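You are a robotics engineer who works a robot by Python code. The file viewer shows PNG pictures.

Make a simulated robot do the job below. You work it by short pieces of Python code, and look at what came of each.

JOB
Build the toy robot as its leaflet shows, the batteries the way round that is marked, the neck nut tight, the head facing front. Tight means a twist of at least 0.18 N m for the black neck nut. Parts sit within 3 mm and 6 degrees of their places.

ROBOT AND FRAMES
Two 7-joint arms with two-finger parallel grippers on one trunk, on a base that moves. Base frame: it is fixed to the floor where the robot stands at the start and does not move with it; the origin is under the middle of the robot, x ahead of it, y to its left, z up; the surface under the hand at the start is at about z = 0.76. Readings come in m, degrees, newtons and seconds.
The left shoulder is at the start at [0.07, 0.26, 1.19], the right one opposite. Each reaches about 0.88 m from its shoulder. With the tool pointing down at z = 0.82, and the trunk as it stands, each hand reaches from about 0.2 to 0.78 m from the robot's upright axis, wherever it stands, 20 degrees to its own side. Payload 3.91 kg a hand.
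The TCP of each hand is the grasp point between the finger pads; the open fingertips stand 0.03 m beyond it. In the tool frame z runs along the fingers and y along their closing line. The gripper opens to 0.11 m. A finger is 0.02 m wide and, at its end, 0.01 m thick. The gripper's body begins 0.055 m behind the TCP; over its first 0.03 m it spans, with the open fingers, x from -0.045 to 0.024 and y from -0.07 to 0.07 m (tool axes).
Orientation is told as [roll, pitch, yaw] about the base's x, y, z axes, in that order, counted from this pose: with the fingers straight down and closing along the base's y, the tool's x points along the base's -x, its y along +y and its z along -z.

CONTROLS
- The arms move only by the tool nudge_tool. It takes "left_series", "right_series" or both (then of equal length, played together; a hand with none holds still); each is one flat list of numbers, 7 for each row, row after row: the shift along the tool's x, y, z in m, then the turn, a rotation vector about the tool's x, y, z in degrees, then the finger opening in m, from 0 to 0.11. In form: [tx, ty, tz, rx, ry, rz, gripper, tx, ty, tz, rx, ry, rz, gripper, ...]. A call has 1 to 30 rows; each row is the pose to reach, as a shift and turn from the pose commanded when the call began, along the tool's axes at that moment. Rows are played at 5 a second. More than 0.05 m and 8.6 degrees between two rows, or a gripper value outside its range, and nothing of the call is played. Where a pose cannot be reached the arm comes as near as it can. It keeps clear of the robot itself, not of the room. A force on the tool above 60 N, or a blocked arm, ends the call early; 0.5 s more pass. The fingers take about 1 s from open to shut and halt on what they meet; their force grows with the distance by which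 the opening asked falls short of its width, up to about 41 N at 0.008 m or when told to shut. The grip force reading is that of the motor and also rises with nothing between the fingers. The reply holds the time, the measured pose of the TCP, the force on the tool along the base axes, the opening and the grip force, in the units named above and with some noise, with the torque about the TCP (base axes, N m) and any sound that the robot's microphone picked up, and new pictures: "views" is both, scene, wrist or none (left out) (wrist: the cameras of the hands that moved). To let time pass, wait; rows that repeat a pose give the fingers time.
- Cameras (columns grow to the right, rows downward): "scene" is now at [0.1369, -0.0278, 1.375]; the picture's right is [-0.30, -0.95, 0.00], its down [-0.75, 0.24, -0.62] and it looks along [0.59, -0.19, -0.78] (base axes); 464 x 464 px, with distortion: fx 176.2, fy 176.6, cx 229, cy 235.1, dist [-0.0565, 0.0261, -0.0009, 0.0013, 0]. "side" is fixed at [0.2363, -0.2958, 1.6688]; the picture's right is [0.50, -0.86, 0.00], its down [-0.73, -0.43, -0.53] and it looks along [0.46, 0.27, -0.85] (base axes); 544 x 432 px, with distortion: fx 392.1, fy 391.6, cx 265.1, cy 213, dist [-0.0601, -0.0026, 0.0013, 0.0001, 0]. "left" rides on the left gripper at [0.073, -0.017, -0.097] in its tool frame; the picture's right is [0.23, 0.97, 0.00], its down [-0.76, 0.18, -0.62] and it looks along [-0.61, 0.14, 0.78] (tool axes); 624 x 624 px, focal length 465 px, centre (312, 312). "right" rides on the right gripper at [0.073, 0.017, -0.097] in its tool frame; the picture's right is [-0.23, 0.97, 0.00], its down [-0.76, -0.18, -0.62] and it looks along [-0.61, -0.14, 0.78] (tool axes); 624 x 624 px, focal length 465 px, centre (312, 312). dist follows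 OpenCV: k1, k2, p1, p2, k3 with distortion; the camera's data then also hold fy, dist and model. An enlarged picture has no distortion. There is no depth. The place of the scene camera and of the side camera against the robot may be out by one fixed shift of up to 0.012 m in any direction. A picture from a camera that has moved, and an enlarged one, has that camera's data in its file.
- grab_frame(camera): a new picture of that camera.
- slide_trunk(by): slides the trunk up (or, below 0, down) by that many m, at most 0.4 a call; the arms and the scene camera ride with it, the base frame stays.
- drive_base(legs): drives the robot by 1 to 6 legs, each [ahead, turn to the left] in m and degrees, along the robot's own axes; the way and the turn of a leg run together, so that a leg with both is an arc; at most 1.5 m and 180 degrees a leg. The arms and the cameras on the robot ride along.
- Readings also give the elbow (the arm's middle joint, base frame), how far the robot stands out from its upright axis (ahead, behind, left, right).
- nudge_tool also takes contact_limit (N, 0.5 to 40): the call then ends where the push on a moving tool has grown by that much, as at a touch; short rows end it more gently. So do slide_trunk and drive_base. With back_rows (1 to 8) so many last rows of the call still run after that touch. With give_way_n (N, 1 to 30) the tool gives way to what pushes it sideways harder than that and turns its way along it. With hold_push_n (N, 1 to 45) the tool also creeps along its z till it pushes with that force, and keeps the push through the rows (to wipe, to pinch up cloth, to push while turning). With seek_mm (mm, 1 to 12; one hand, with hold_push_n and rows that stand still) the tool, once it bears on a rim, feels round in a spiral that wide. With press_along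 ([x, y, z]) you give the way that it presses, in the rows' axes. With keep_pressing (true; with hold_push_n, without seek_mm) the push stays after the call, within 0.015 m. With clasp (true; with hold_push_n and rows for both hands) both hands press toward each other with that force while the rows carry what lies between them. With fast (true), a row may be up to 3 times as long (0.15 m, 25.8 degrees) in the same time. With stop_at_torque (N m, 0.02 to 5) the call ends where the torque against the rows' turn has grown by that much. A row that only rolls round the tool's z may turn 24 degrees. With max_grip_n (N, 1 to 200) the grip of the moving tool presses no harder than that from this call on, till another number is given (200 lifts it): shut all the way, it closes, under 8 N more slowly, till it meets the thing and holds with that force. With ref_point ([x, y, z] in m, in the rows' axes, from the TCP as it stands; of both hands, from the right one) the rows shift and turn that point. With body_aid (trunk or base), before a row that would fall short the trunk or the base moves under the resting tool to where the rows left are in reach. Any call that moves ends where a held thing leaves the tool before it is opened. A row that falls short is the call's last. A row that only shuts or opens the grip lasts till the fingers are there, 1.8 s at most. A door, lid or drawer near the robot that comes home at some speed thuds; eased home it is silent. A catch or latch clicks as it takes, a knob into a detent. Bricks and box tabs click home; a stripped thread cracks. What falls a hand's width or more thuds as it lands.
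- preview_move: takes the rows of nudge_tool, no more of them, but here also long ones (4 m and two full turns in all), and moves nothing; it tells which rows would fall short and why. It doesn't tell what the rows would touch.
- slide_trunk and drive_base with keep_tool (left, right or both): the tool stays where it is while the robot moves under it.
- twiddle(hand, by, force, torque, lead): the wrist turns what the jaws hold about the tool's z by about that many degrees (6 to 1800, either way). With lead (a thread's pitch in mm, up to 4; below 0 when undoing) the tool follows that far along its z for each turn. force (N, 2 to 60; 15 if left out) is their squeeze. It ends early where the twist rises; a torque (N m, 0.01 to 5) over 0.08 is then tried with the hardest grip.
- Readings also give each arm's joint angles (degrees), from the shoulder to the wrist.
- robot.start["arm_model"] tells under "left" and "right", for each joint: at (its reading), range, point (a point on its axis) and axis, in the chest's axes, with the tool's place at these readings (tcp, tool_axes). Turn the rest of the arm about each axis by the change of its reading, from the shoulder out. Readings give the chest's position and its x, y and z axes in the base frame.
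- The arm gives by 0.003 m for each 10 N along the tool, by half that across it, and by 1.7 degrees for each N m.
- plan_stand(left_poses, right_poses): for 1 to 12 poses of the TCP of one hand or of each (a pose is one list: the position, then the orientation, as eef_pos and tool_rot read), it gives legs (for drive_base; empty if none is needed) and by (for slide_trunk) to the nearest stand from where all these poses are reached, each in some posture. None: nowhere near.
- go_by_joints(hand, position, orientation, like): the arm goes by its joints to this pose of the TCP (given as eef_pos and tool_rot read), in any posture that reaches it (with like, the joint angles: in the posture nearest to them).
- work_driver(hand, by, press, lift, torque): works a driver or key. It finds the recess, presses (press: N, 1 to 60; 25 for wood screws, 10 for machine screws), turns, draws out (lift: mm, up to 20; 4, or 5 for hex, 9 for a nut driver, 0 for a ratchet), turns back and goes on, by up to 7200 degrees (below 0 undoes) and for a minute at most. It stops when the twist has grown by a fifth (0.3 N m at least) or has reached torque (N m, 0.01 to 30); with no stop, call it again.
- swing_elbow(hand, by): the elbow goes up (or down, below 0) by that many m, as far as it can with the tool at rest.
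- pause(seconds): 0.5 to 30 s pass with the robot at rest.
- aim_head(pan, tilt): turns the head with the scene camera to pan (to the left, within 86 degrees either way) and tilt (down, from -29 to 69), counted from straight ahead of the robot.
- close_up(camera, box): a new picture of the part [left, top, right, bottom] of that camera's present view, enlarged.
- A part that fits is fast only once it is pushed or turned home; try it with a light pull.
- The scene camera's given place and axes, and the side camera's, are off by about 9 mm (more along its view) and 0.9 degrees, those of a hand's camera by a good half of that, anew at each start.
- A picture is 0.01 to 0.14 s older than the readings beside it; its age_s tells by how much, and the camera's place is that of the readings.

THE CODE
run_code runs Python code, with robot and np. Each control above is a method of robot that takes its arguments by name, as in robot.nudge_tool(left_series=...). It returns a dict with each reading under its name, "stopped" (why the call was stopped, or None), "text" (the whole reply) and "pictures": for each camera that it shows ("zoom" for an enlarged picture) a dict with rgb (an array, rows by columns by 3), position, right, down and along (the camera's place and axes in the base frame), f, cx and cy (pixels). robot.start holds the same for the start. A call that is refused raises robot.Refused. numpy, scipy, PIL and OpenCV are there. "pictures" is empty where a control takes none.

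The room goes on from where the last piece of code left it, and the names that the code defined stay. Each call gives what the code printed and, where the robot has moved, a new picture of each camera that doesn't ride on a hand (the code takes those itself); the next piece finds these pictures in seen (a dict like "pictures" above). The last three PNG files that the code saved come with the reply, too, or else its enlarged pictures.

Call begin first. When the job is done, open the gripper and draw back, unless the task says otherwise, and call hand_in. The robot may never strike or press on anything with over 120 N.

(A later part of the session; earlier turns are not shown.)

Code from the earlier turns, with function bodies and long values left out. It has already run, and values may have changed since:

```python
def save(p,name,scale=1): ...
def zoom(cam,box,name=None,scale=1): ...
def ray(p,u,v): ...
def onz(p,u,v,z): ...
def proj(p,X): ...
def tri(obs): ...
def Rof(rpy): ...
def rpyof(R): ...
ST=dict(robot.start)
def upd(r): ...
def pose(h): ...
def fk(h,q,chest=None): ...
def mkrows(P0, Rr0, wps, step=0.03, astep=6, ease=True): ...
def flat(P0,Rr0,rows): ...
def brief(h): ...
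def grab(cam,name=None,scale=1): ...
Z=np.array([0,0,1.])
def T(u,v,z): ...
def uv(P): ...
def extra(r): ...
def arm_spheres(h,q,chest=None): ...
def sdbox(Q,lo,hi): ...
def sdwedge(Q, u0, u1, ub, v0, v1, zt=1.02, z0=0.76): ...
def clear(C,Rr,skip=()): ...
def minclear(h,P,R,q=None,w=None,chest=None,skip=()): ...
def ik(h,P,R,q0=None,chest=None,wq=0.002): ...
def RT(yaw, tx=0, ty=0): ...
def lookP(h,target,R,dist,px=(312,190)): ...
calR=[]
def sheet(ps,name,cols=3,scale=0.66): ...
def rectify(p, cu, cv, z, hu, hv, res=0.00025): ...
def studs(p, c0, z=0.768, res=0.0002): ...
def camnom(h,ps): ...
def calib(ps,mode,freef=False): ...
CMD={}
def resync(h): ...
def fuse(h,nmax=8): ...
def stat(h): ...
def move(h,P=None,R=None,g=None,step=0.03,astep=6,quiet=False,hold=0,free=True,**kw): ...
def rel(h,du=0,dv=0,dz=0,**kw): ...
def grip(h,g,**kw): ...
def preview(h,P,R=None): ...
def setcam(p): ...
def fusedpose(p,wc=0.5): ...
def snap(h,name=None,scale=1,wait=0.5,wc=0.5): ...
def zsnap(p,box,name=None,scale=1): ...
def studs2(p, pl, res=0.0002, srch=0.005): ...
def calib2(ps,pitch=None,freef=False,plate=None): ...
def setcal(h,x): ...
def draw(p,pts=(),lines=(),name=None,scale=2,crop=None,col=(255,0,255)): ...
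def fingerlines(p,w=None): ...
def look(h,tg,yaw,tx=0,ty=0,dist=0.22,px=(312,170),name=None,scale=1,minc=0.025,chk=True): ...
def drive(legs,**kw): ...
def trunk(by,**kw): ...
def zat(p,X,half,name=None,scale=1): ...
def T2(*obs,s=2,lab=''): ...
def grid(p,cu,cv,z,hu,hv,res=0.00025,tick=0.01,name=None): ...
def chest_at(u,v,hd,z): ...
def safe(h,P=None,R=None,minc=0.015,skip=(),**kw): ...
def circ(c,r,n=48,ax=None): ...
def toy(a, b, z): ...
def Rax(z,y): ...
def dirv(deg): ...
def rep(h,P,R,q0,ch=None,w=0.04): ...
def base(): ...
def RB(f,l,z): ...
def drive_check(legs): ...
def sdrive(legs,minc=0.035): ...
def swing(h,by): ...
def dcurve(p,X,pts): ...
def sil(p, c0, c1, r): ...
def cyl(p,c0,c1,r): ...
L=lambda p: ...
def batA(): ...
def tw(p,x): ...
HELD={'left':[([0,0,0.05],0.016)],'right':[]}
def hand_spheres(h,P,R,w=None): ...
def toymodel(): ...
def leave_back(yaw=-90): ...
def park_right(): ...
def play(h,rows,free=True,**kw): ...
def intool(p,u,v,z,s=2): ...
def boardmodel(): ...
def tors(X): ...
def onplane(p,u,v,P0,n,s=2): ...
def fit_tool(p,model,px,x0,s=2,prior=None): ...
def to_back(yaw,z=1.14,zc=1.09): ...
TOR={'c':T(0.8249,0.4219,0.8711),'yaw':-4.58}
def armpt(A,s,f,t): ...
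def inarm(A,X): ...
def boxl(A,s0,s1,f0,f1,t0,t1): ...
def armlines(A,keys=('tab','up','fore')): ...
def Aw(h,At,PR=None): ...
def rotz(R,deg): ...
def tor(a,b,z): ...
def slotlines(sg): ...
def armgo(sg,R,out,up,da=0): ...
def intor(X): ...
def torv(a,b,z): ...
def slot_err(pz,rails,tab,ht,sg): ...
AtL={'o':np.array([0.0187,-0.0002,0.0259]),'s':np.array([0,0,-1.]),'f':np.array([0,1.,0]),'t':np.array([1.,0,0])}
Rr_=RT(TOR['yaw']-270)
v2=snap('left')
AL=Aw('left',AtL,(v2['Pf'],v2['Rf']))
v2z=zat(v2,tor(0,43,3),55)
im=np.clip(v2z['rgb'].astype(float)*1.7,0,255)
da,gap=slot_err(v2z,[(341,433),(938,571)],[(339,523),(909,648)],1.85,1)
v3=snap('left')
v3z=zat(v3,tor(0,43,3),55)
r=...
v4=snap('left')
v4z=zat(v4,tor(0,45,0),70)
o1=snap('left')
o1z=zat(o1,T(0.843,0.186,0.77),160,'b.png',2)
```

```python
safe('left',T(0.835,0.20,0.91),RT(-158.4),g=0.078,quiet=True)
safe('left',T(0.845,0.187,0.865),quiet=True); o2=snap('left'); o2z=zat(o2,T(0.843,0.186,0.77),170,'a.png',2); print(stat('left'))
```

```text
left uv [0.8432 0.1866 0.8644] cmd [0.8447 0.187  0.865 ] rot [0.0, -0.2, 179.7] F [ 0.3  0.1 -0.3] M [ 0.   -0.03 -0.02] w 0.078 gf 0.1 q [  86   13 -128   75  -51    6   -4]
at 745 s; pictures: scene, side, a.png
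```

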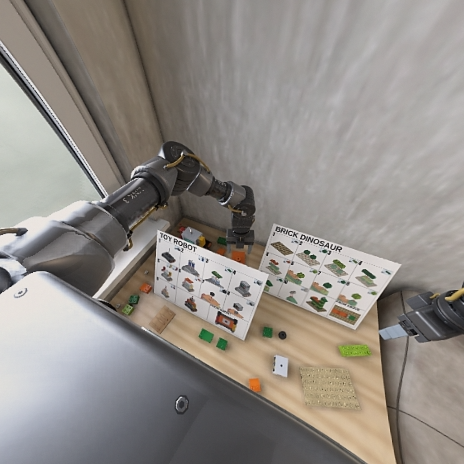

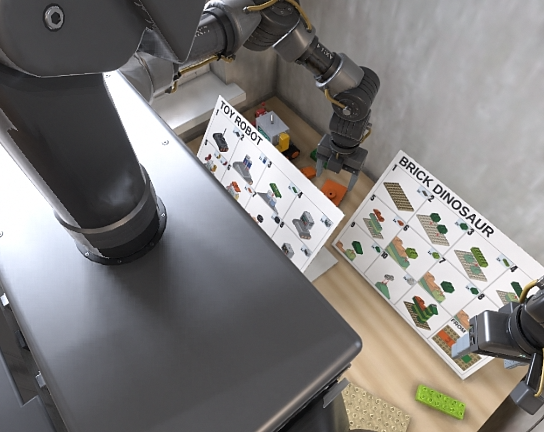

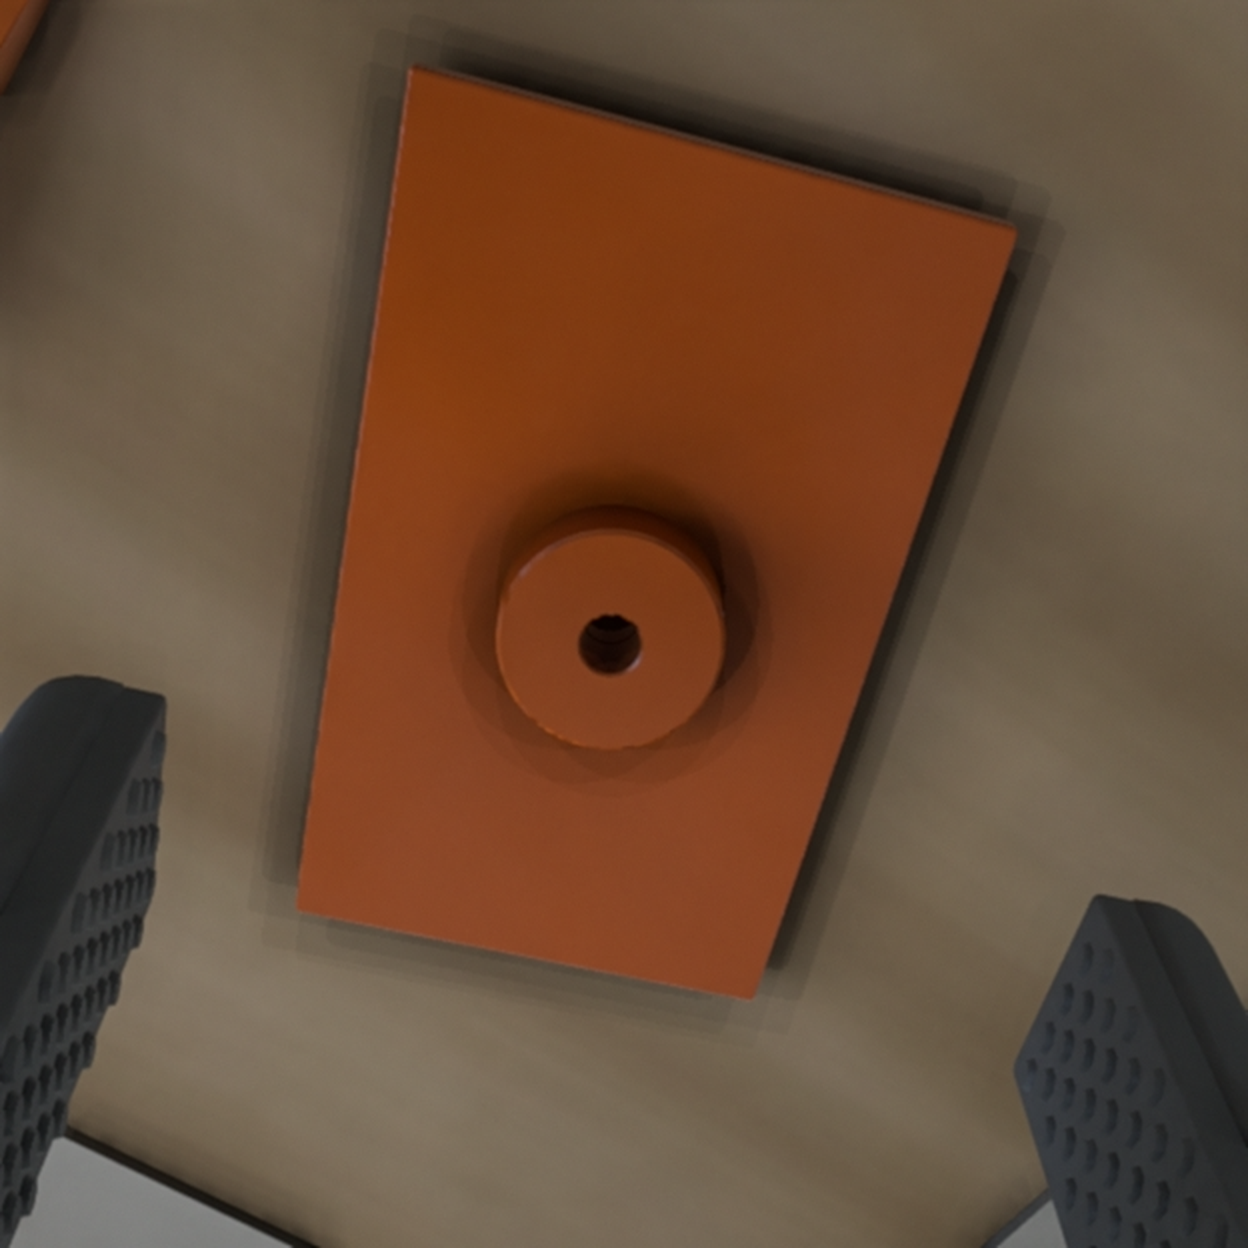

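```python
oh=T2((o1z,623,652),(o2z,610,645),lab='hole')
A1=T2((o1z,965,349),(o2z,411,70));A2=T2((o1z,982,765),(o2z,1017,232));A3=T2((o1z,342,848),(o2z,753,999));A4=T2((o1z,223,463),(o2z,298,910))
e=uv(A1+A2-A3-A4)/2; w=uv(A1+A4-A2-A3)/2; oc=(A1+A2+A3+A4)/4
print(np.linalg.norm(e),np.degrees(np.arctan2(e[1],e[0])),np.linalg.norm(w),np.degrees(np.arctan2(w[1],w[0]))-90,uv(oc))
pa=np.degrees(np.arctan2(e[1],e[0])); nn=dirv(pa+90)
for a in[(887,337),(295,430),(962,339)]: X=onplane(o1z,*a,A1,nn); print((X-oc)@dirv(pa)*1000,X[2])
print(np.linalg.norm(onz(o2z,579/2,645/2,oh[2])-onz(o2z,642/2,645/2,oh[2])),np.linalg.norm(onz(o2z,496/2,640/2,oh[2])-onz(o2z,725/2,640/2,oh[2])))
```

```text
hole [0.8427 0.1876 0.7809] [0.2 0.2]
 [0.8761 0.2342 0.7727] [0. 0.]
 [0.8989 0.1769 0.773 ] [0.1 0.1]
 [0.8093 0.1407 0.7715] [0.4 0.4]
 [0.7863 0.1983 0.7715] [0.4 0.4]
0.09667897218302073 21.937006722329652 0.061849376295919564 21.767741121656755 [0.8427 0.1875 0.7722]
39.54546402339922 0.7643458928480551
-39.86261835207232 0.7639272370505883
48.53205392716498 0.7691903349264874
0.007047913184988997 0.02556971887130298
at 745 s; pictures: none, as the robot has not moved
```

```python
Rg=RT(21.88-180); Pg=T(0.8427,0.1876,0.7925)
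move('left',Pg+Z*0.02,Rg,g=0.074,step=0.01,quiet=True)
r=move('left',Pg,step=0.003,contact_limit=4); assert not r['stopped']
grip('left',0.0,max_grip_n=22); assert 0.059<ST['left_grip_width']<0.064
rel('left',dz=0.015,step=0.004,quiet=True); rel('left',dv=0.015,dz=0.10,step=0.012)
HELD['left']=[([x,y,0.024],0.008) for x in(-0.042,0.042) for y in(-0.024,0.024)]
o3=snap('left'); o3z=zsnap(o3,[110,30,530,450],'a.png',2)
```

```text
left uv [0.8421 0.1882 0.7935] cmd [0.8426 0.1877 0.7926] rot [0.0, -0.2, 179.7] F [ 0.2 -0.3  0.2] M [ 0.04 -0.02 -0.01] w 0.0742 gf 0.1 q [  76   10 -128   63  -48    5  -10]
left uv [0.8427 0.1879 0.793 ] cmd [0.8426 0.1877 0.7926] rot [0.0, -0.2, 179.7] F [-0.1 -0.   0.7] M [-0.05  0.01  0.03] w 0.0627 gf 20.0 q [  76   10 -128   62  -48    5  -10]
left uv [0.8423 0.202  0.9081] cmd [0.8424 0.2027 0.9078] rot [0.0, -0.2, 179.7] F [ 0.  -0.5 -0.8] M [ 0.01 -0.04 -0.02] w 0.0626 gf 20.4 q [  89   18 -122   81  -58    4   -5]
at 753 s; pictures: scene, side, a.png
```

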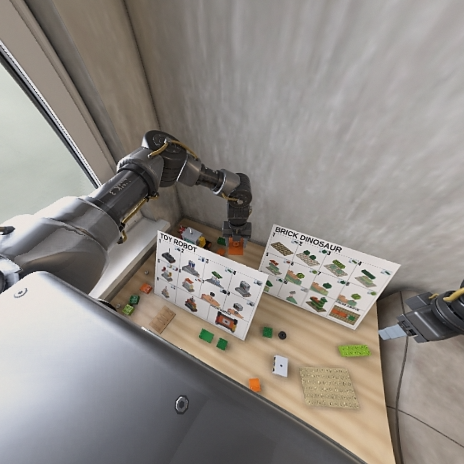

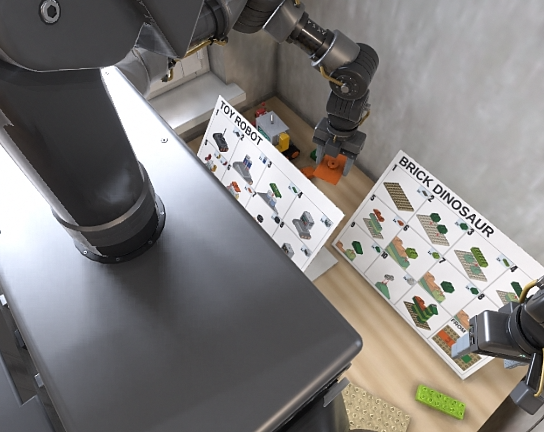

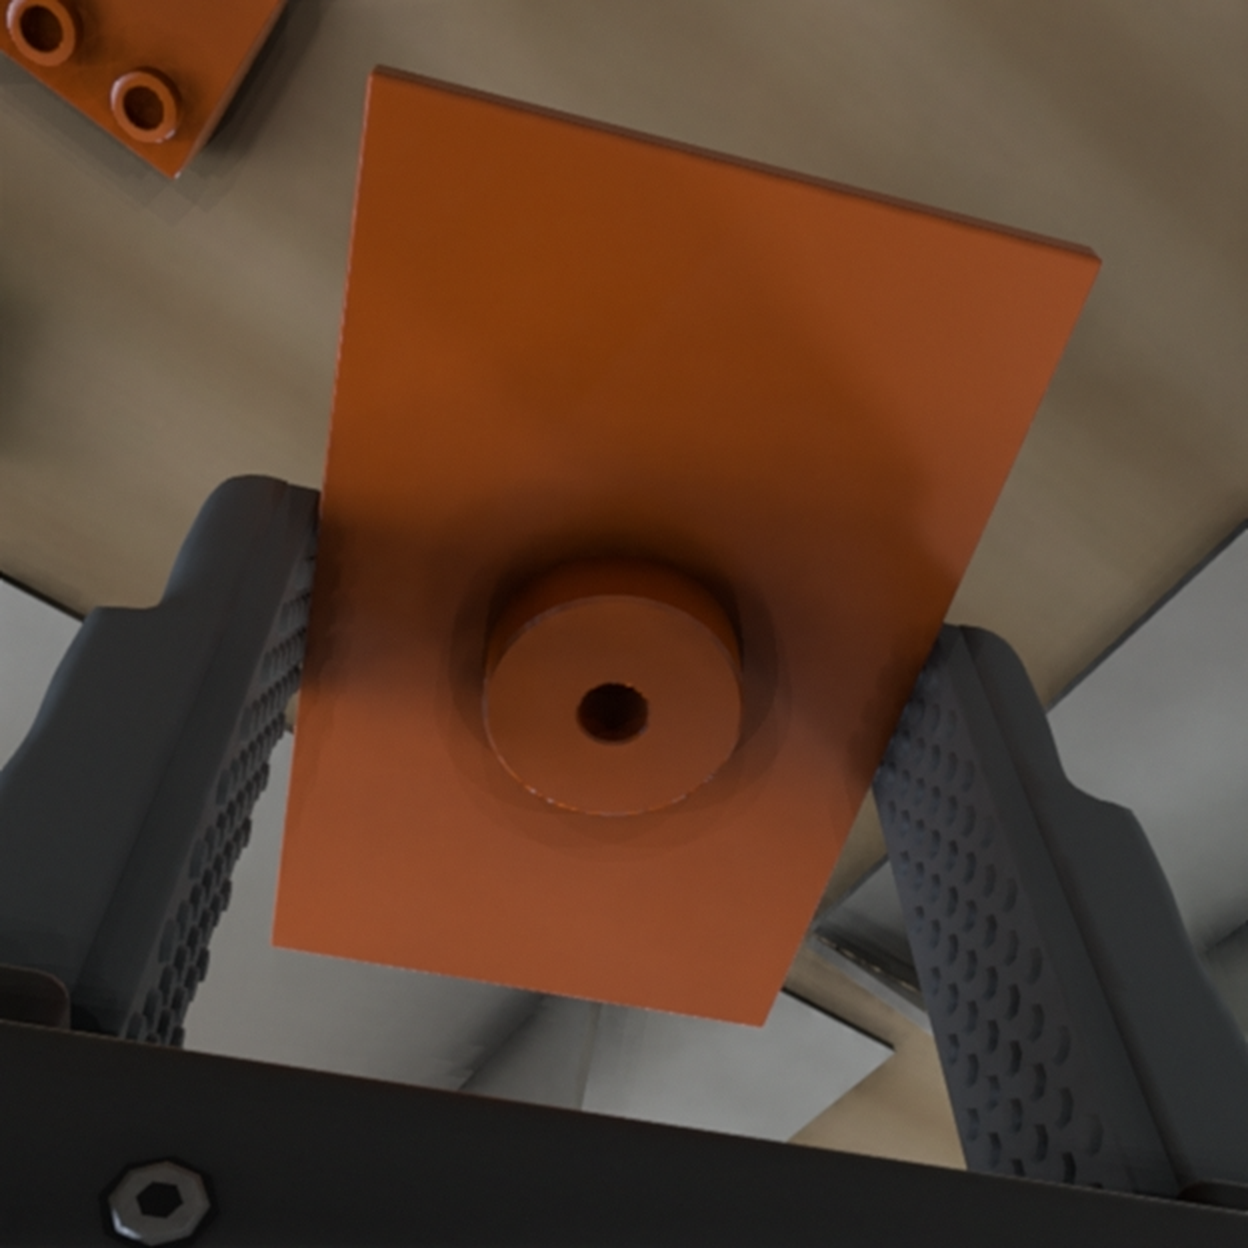

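```python
for k in(1.0,1.011):
    xP=fit_tool(o3z,[(0.04835*k,-0.0309*k,0),(0.04835*k,0.0309*k,0),(-0.04835*k,0.0309*k,0),(-0.04835*k,-0.0309*k,0),(0,0,-0.009)],[(371,74),(1102,263),(762,1026),(273,945),(612,713)],np.array([0,0,0.021,0,0,0.]))
Ri=RT(TOR['yaw']-90)
safe('left',T(0.832,0.24,0.965),Ri,step=0.015,astep=5,quiet=True)
safe('left',tor(0,-10,90),Ri,step=0.015,quiet=True)
safe('left',tor(0,58,80),Ri,step=0.015,quiet=True)
o4=snap('left'); o4z=zat(o4,tor(0,0,25),110); draw(o4z,lines=slotlines(-1)[:2],name='a.png',scale=1.5);
```

```text
t [ 0.6868 -0.3039 21.9269] r [-0.182   0.7032 -0.0564] res 0.7338860189188381
t [-0.113  -0.1096 23.2364] r [-0.1664  0.7249 -0.0563] res 0.7340800027124033
at 761 s; pictures: scene, side, a.png
```

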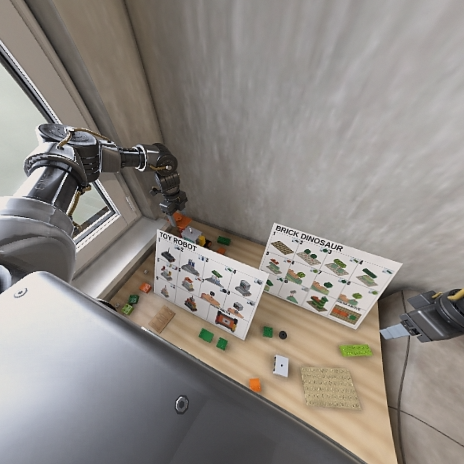

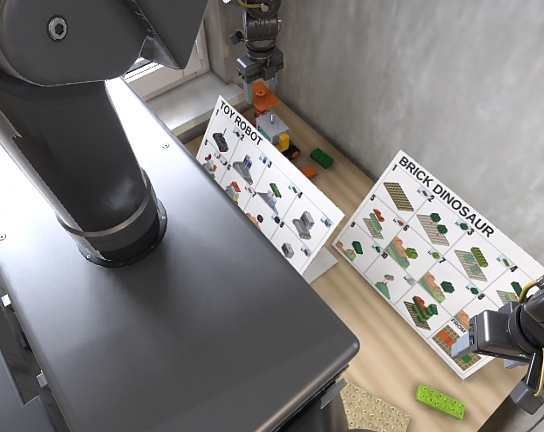

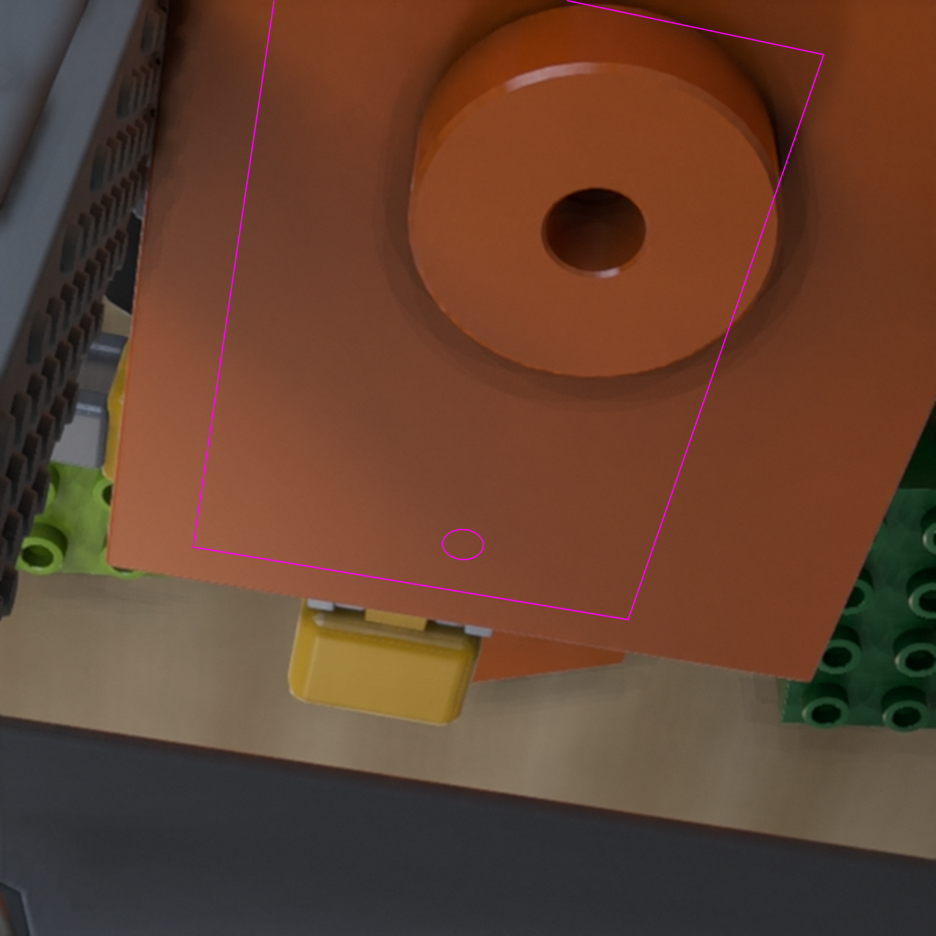

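```python
safe('left',tor(0,-55,80),Ri,step=0.015,quiet=True)
o4=snap('left'); o4z=zat(o4,tor(0,0,25),110); draw(o4z,lines=slotlines(-1)[:2],name='a.png',scale=2);
```

```text
at 764 s; pictures: scene, side, a.png
```

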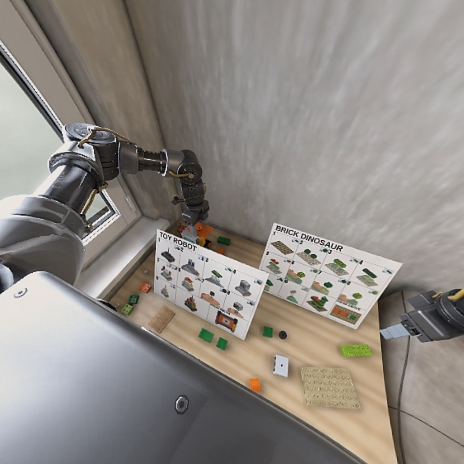

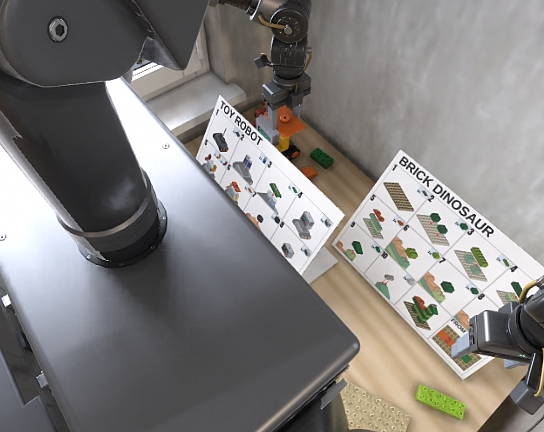

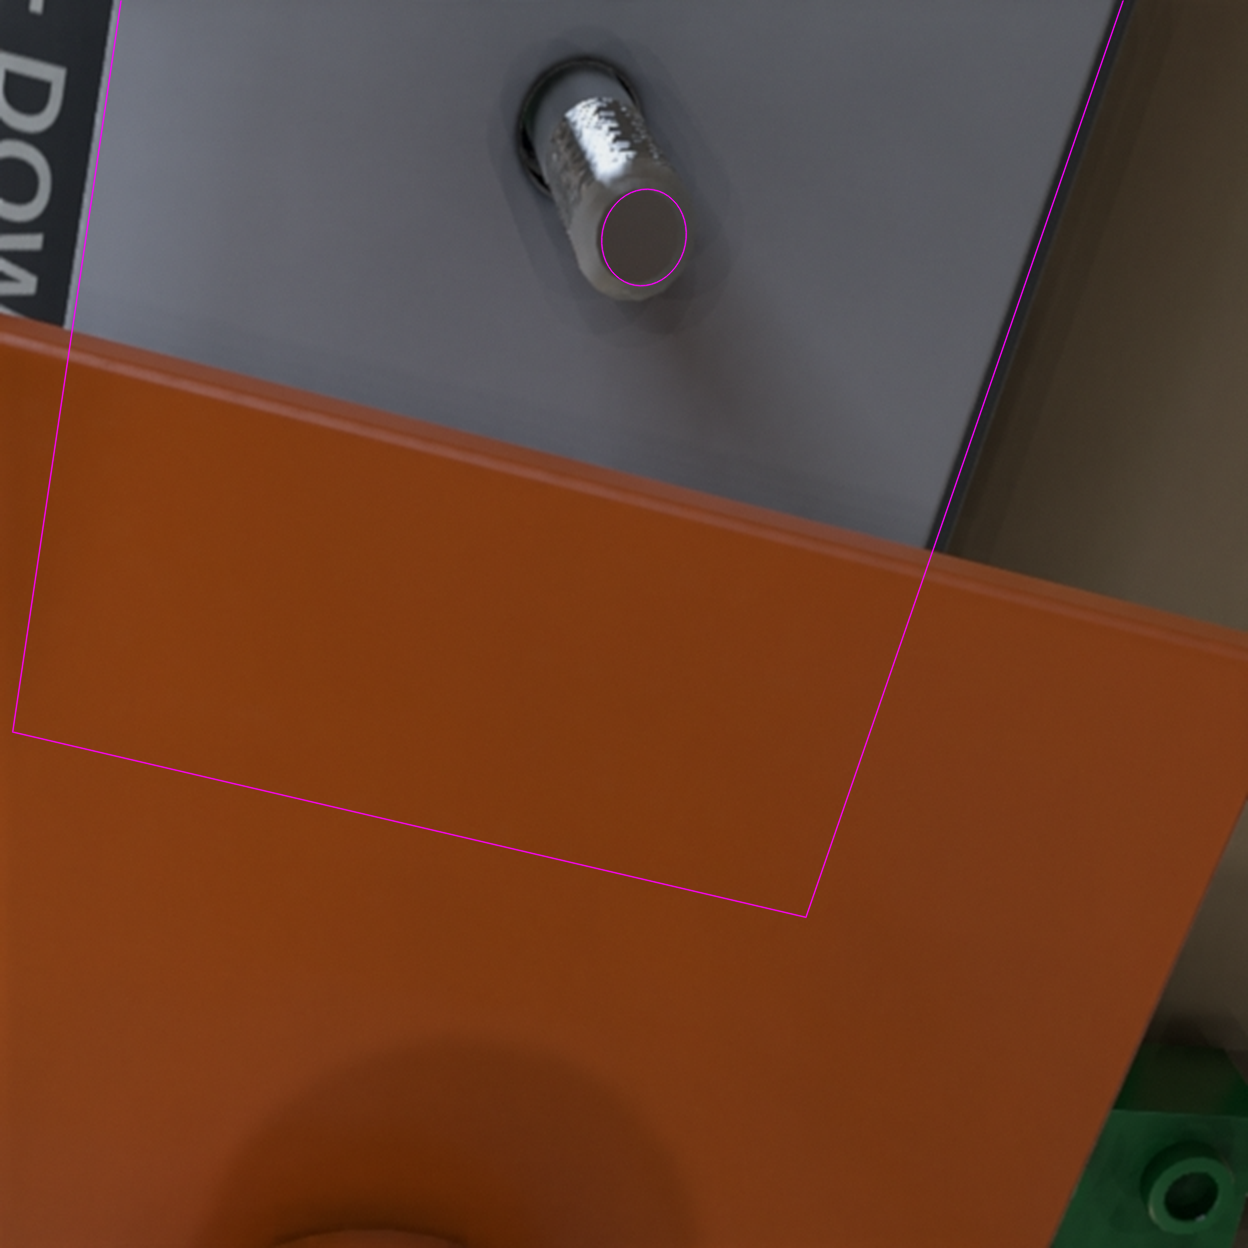

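```python
off=np.array([0.0002,-0.0002,0]); d=tor(0,0,0)-(o4['Pf']+o4['Rf']@off); d[2]=0
move('left',CMD['left'][0]+d,step=0.01,quiet=True); print(intor(CMD['left'][0]))
rel('left',dz=-0.014,step=0.003,quiet=True,contact_limit=3)
r=rel('left',dz=-0.022,step=0.001,contact_limit=3); print(intor(CMD['left'][0]))
o5=snap('left'); o5z=zat(o5,tor(0,0,30),60)
if not r['stopped']:
    r=rel('left',dz=-0.022,step=0.001,contact_limit=5); print(intor(CMD['left'][0]))
o6=snap('left'); sheet([o5z,o6],'a.png',2,1.2); zoom('side',[245,95,305,165],'b.png',1.5);
```

```text
[ 0.283   0.405  79.8391]
left uv [0.825  0.4213 0.9153] cmd [0.8248 0.4224 0.9149] rot [0.0, 0.2, -116.8] F [ 0.3  0.9 -0.4] M [ 0.02 -0.01  0.  ] w 0.0626 gf 19.3 q [  90   44 -119   81  -61    4   33]
[ 0.26    0.2486 43.7924]
  >> stopped in row 22 (left hand): the force on the tool changed by as much as was asked; the commanded pose now lies on the row's line, as far along as the tool got
left uv [0.8248 0.4224 0.8958] cmd [0.8248 0.4224 0.8958] rot [-0.1, -0.2, -116.8] F [ 0.5 -1.3  1.4] M [-0.04  0.01 -0.02] w 0.0626 gf 20.0 q [  87   44 -118   79  -60    4   32]
[ 0.26    0.2486 24.7   ]
at 777 s; pictures: scene, side, a.png, b.png
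```

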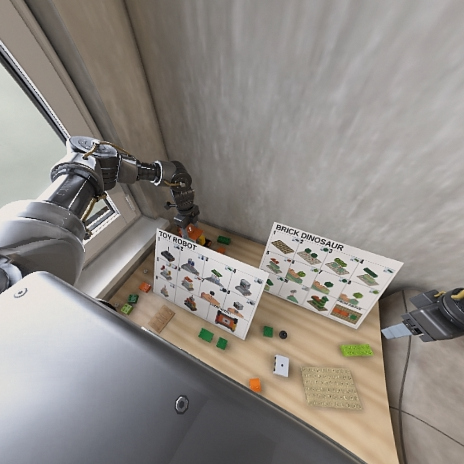

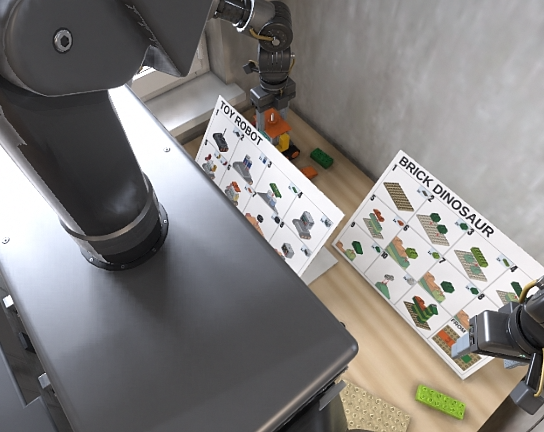

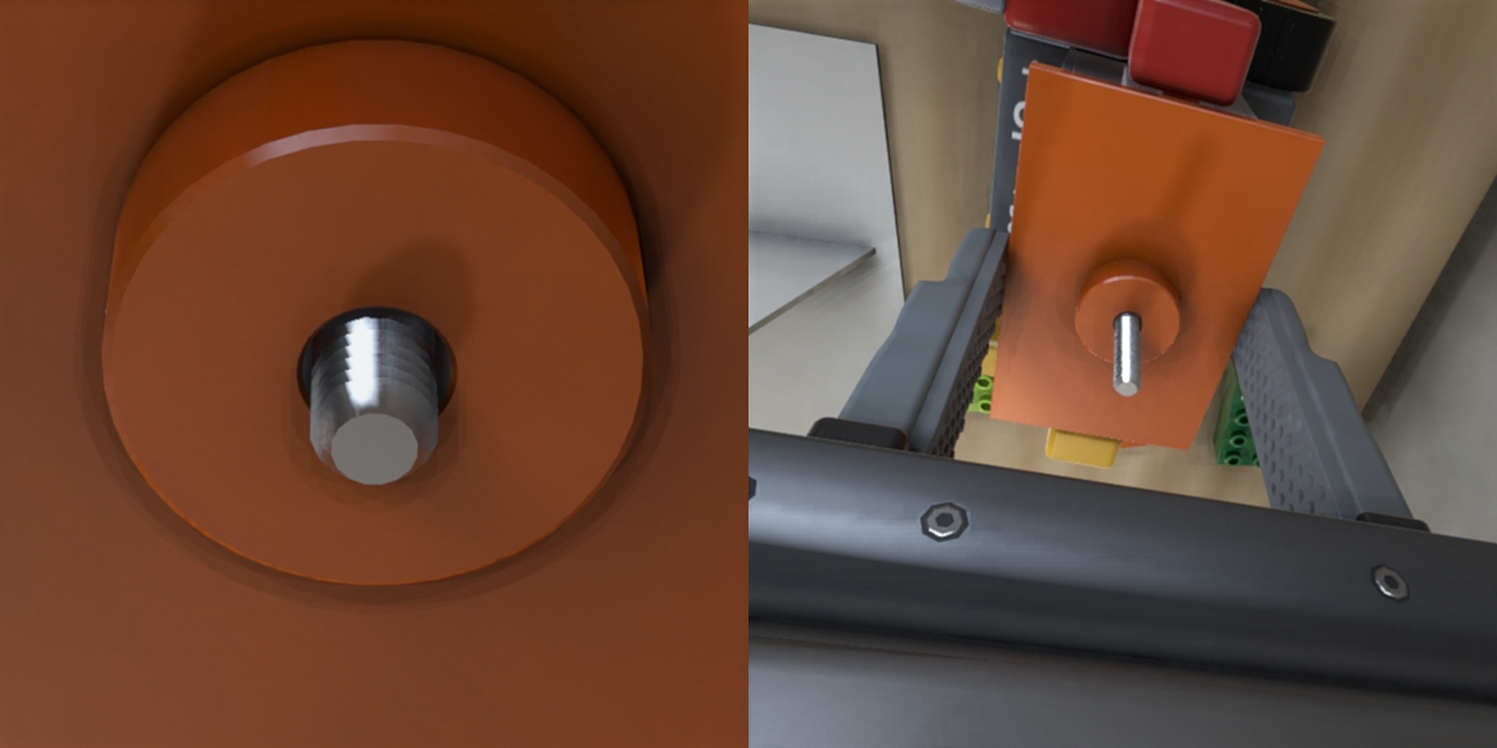

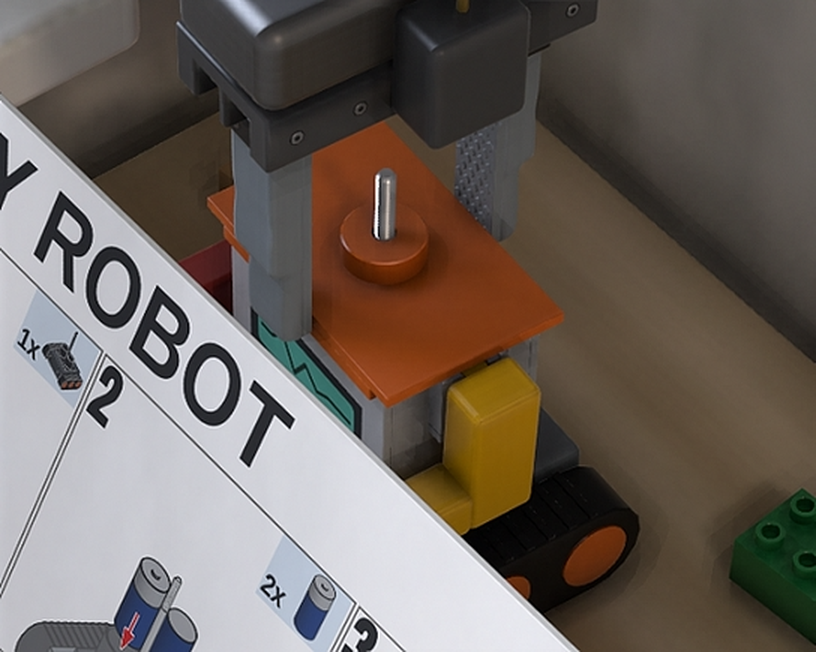

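```python
grip('left',0.08); HELD['left']=[]
rel('left',dz=0.06,step=0.01,quiet=True)
def platelines(): return [[tor(a*31.2,b*48.8,3.0) for a,b in[(1,1),(1,-1),(-1,-1),(-1,1),(1,1)]],circ(tor(0,0,12),0.0128),circ(tor(0,0,36.6),0.002)]
o7=snap('left'); o7z=zat(o7,tor(0,0,10),170); draw(o7z,lines=platelines(),name='a.png',scale=1.6)
leave_back()
sdrive([[-0.15,0]]); sdrive([[0,-22]]); trunk(-0.05)
upd(robot.aim_head(pan=0,tilt=52))
nc=T2((calR[0],293/0.8,237/0.8,1),(calR[4],(735-499)/0.8,(735-499)/0.8,1),(calR[5],(1174-998)/0.8,(749-499)/0.8,1),(calR[6],117/0.8,(1121-998)/0.8,1),lab='nut')
safe('left',T(0.60,-0.09,1.08),RT(-90),g=0.06,quiet=True)
safe('left',nc+T(0,0,0.085),RT(-50),quiet=True); n1=snap('left'); n1z=zat(n1,nc,70,'b.png',1.5)
print(stat('left'))
```

```text
left uv [0.825  0.4224 0.8955] cmd [0.8248 0.4224 0.8958] rot [-0.1, -0.2, -116.8] F [ 0.9 -0.5 -1.1] M [-0.03  0.05  0.01] w 0.0798 gf 0.1 q [  87   44 -118   79  -60    4   32]
{'lefthand': (0.087, 'toyleaf'), 'leftarm': (0.198, 'wall'), 'righthand': (0.218, 'dinoleaf'), 'rightarm': (0.297, 'back')} -> 0.128 0.0 0.4
None  base uv [0.129  0.0019] head 0.1999999999999993
{'lefthand': (0.107, 'toyleaf'), 'leftarm': (0.233, 'handle'), 'righthand': (0.282, 'table'), 'rightarm': (0.422, 'toyleaf')} -> 0.129 0.002 -21.8
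None  base uv [ 0.1331 -0.0021] head -21.4
None  [0.1208, -0.0483, 1.2589] [-0.767, 0.173]
nut [ 0.6123 -0.09    0.7642] [1.2 0.9 0.7 1.2]
left uv [ 0.6118 -0.0916  0.8485] cmd [ 0.612  -0.0905  0.849 ] rot [-0.1, -0.1, -71.8] F [0.3 0.3 0.7] M [ 0.03 -0.03  0.  ] w 0.0598 gf 0.0 q [  88    9 -119   95  -61   -4  147]
at 795 s; pictures: scene, side, a.png, b.png
```

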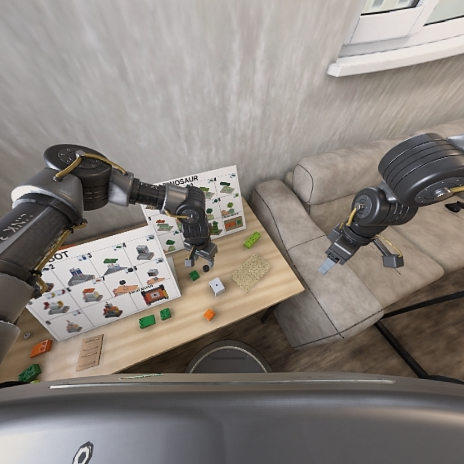

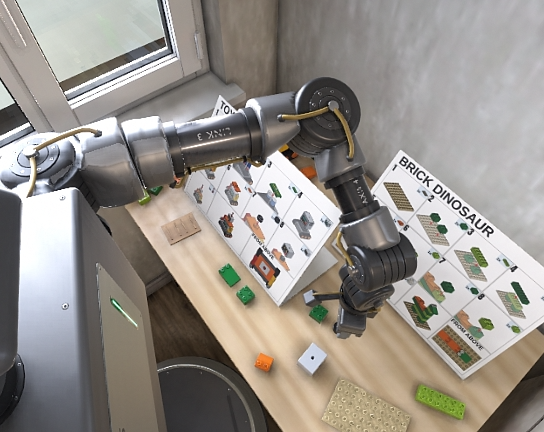

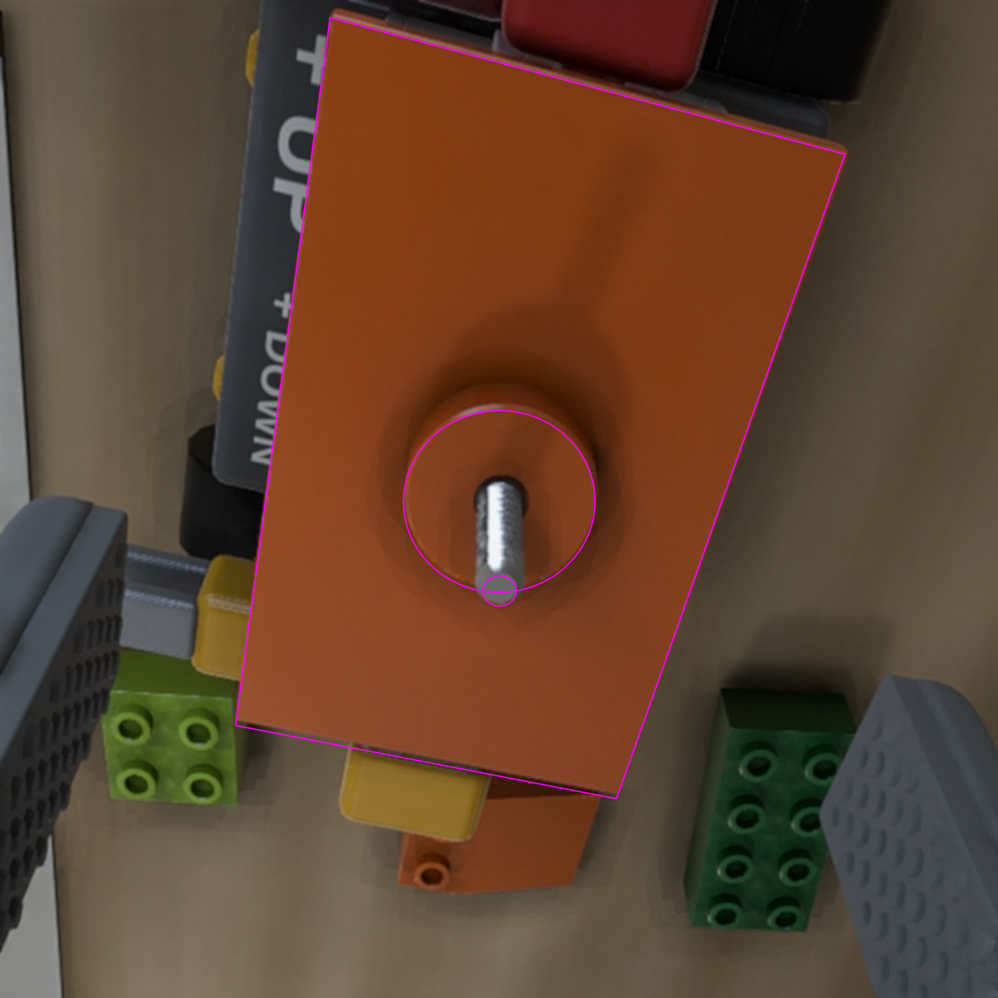

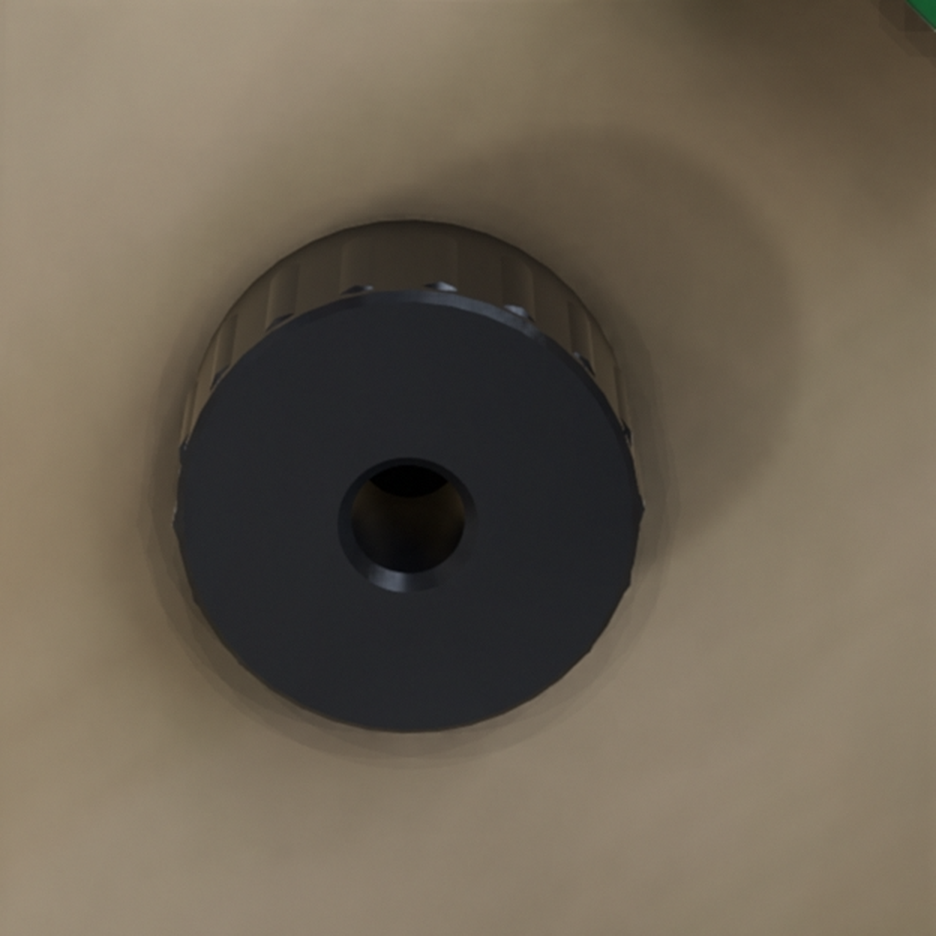

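```python
safe('left',nc+T(0,0,0.105),RT(-130),quiet=True)
safe('left',nc+T(0.005,-0.03,0.10),RT(-210),quiet=True); n2=snap('left'); n2z=zat(n2,nc,70,'a.png',1.5)
```

```text
at 802 s; pictures: scene, side, a.png
```

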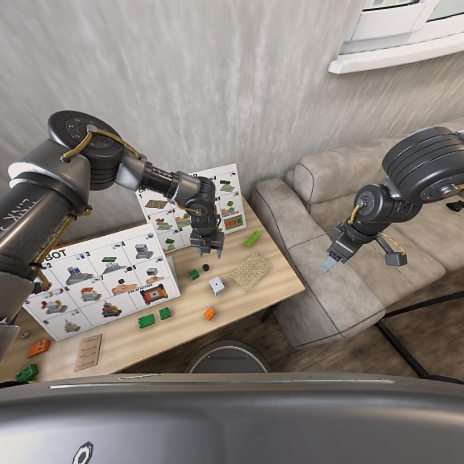

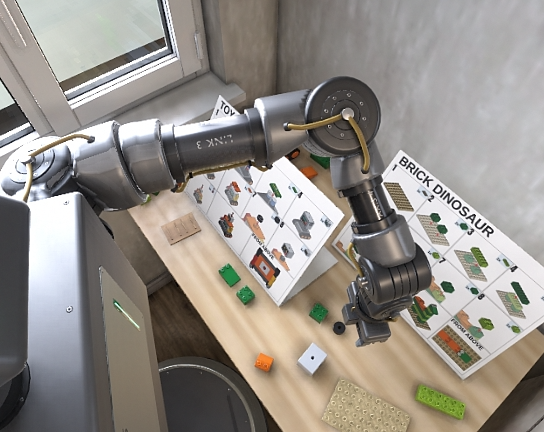

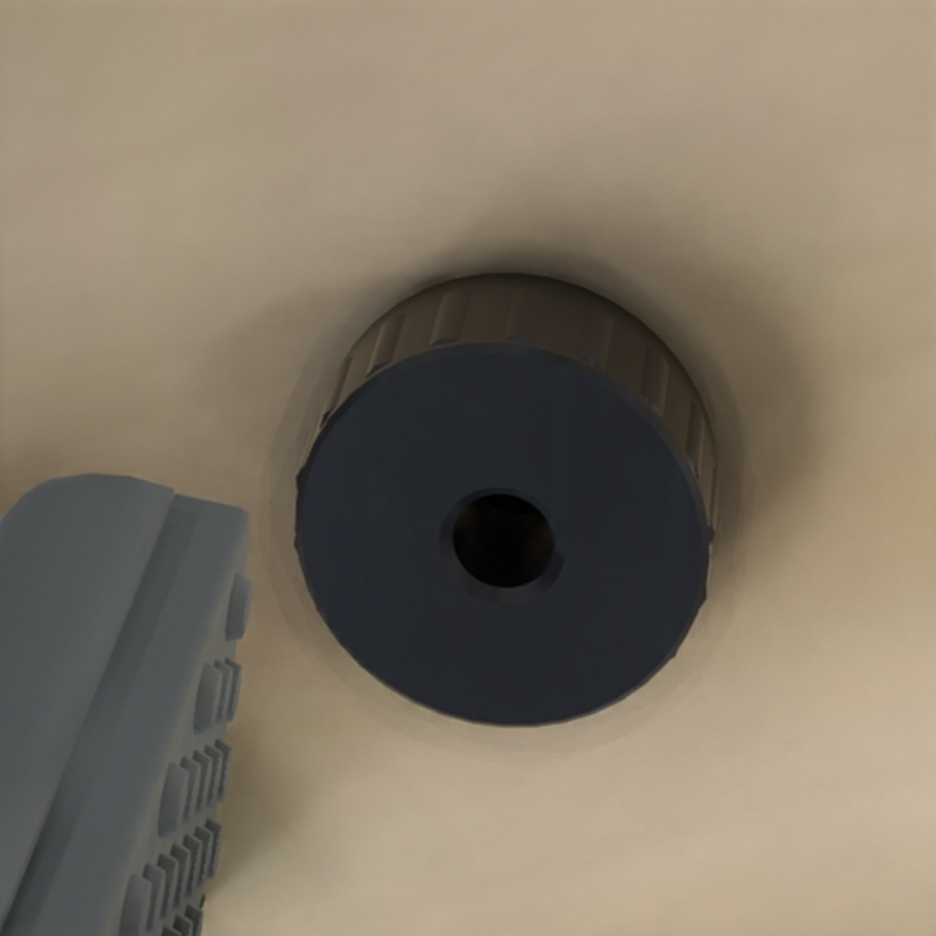

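```python
nc=T2((n1z,408,524,1.5),(n2z,503,545,1.5),lab='nut top')
dn=lambda p,a,b:np.linalg.norm(onz(p,a[0]/1.5,a[1]/1.5,nc[2])-onz(p,b[0]/1.5,b[1]/1.5,nc[2]))
print(dn(n1z,(178,500),(640,515)),dn(n1z,(338,524),(478,524)),dn(n1z,(352,518),(465,518)))
Rg=RT(-90); Pg=nc.copy(); Pg[2]=0.7927
safe('left',Pg+Z*0.08,RT(-130),g=0.04,quiet=True); safe('left',Pg+Z*0.03,Rg,step=0.015,quiet=True)
r=move('left',Pg,step=0.004,contact_limit=4); assert not r['stopped']
grip('left',0.0,max_grip_n=22); assert 0.022<ST['left_grip_width']<0.03
rel('left',dz=0.015,step=0.004,quiet=True); rel('left',du=-0.02,dz=0.10,step=0.015); HELD['left']=[]
n3=snap('left'); n3z=zsnap(n3,[230,170,400,340],'a.png',2)
```

```text
nut top [ 0.61   -0.0927  0.7732] [0.1 0.1]
0.027308254178396118 0.008300658608986915 0.006691320845593272
left uv [ 0.6107 -0.0928  0.7931] cmd [ 0.6101 -0.0927  0.7927] rot [0.0, 0.2, -112.2] F [-0.3  0.1 -0.6] M [-0.    0.01  0.03] w 0.0398 gf 0.1 q [  80    9 -115   89  -64   -9  101]
left uv [ 0.6106 -0.0926  0.7933] cmd [ 0.6101 -0.0927  0.7927] rot [0.0, 0.3, -112.1] F [0.3 0.6 0.4] M [ 0.01 -0.02 -0.04] w 0.0264 gf 20.0 q [  80    9 -115   89  -64   -9  101]
left uv [ 0.5895 -0.0934  0.9068] cmd [ 0.59   -0.0928  0.9076] rot [0.1, 0.3, -112.0] F [0.6 0.7 0.4] M [ 0.   -0.03  0.01] w 0.0265 gf 19.9 q [  95   10 -112  105  -68   -1  116]
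at 815 s; pictures: scene, side, a.png
```

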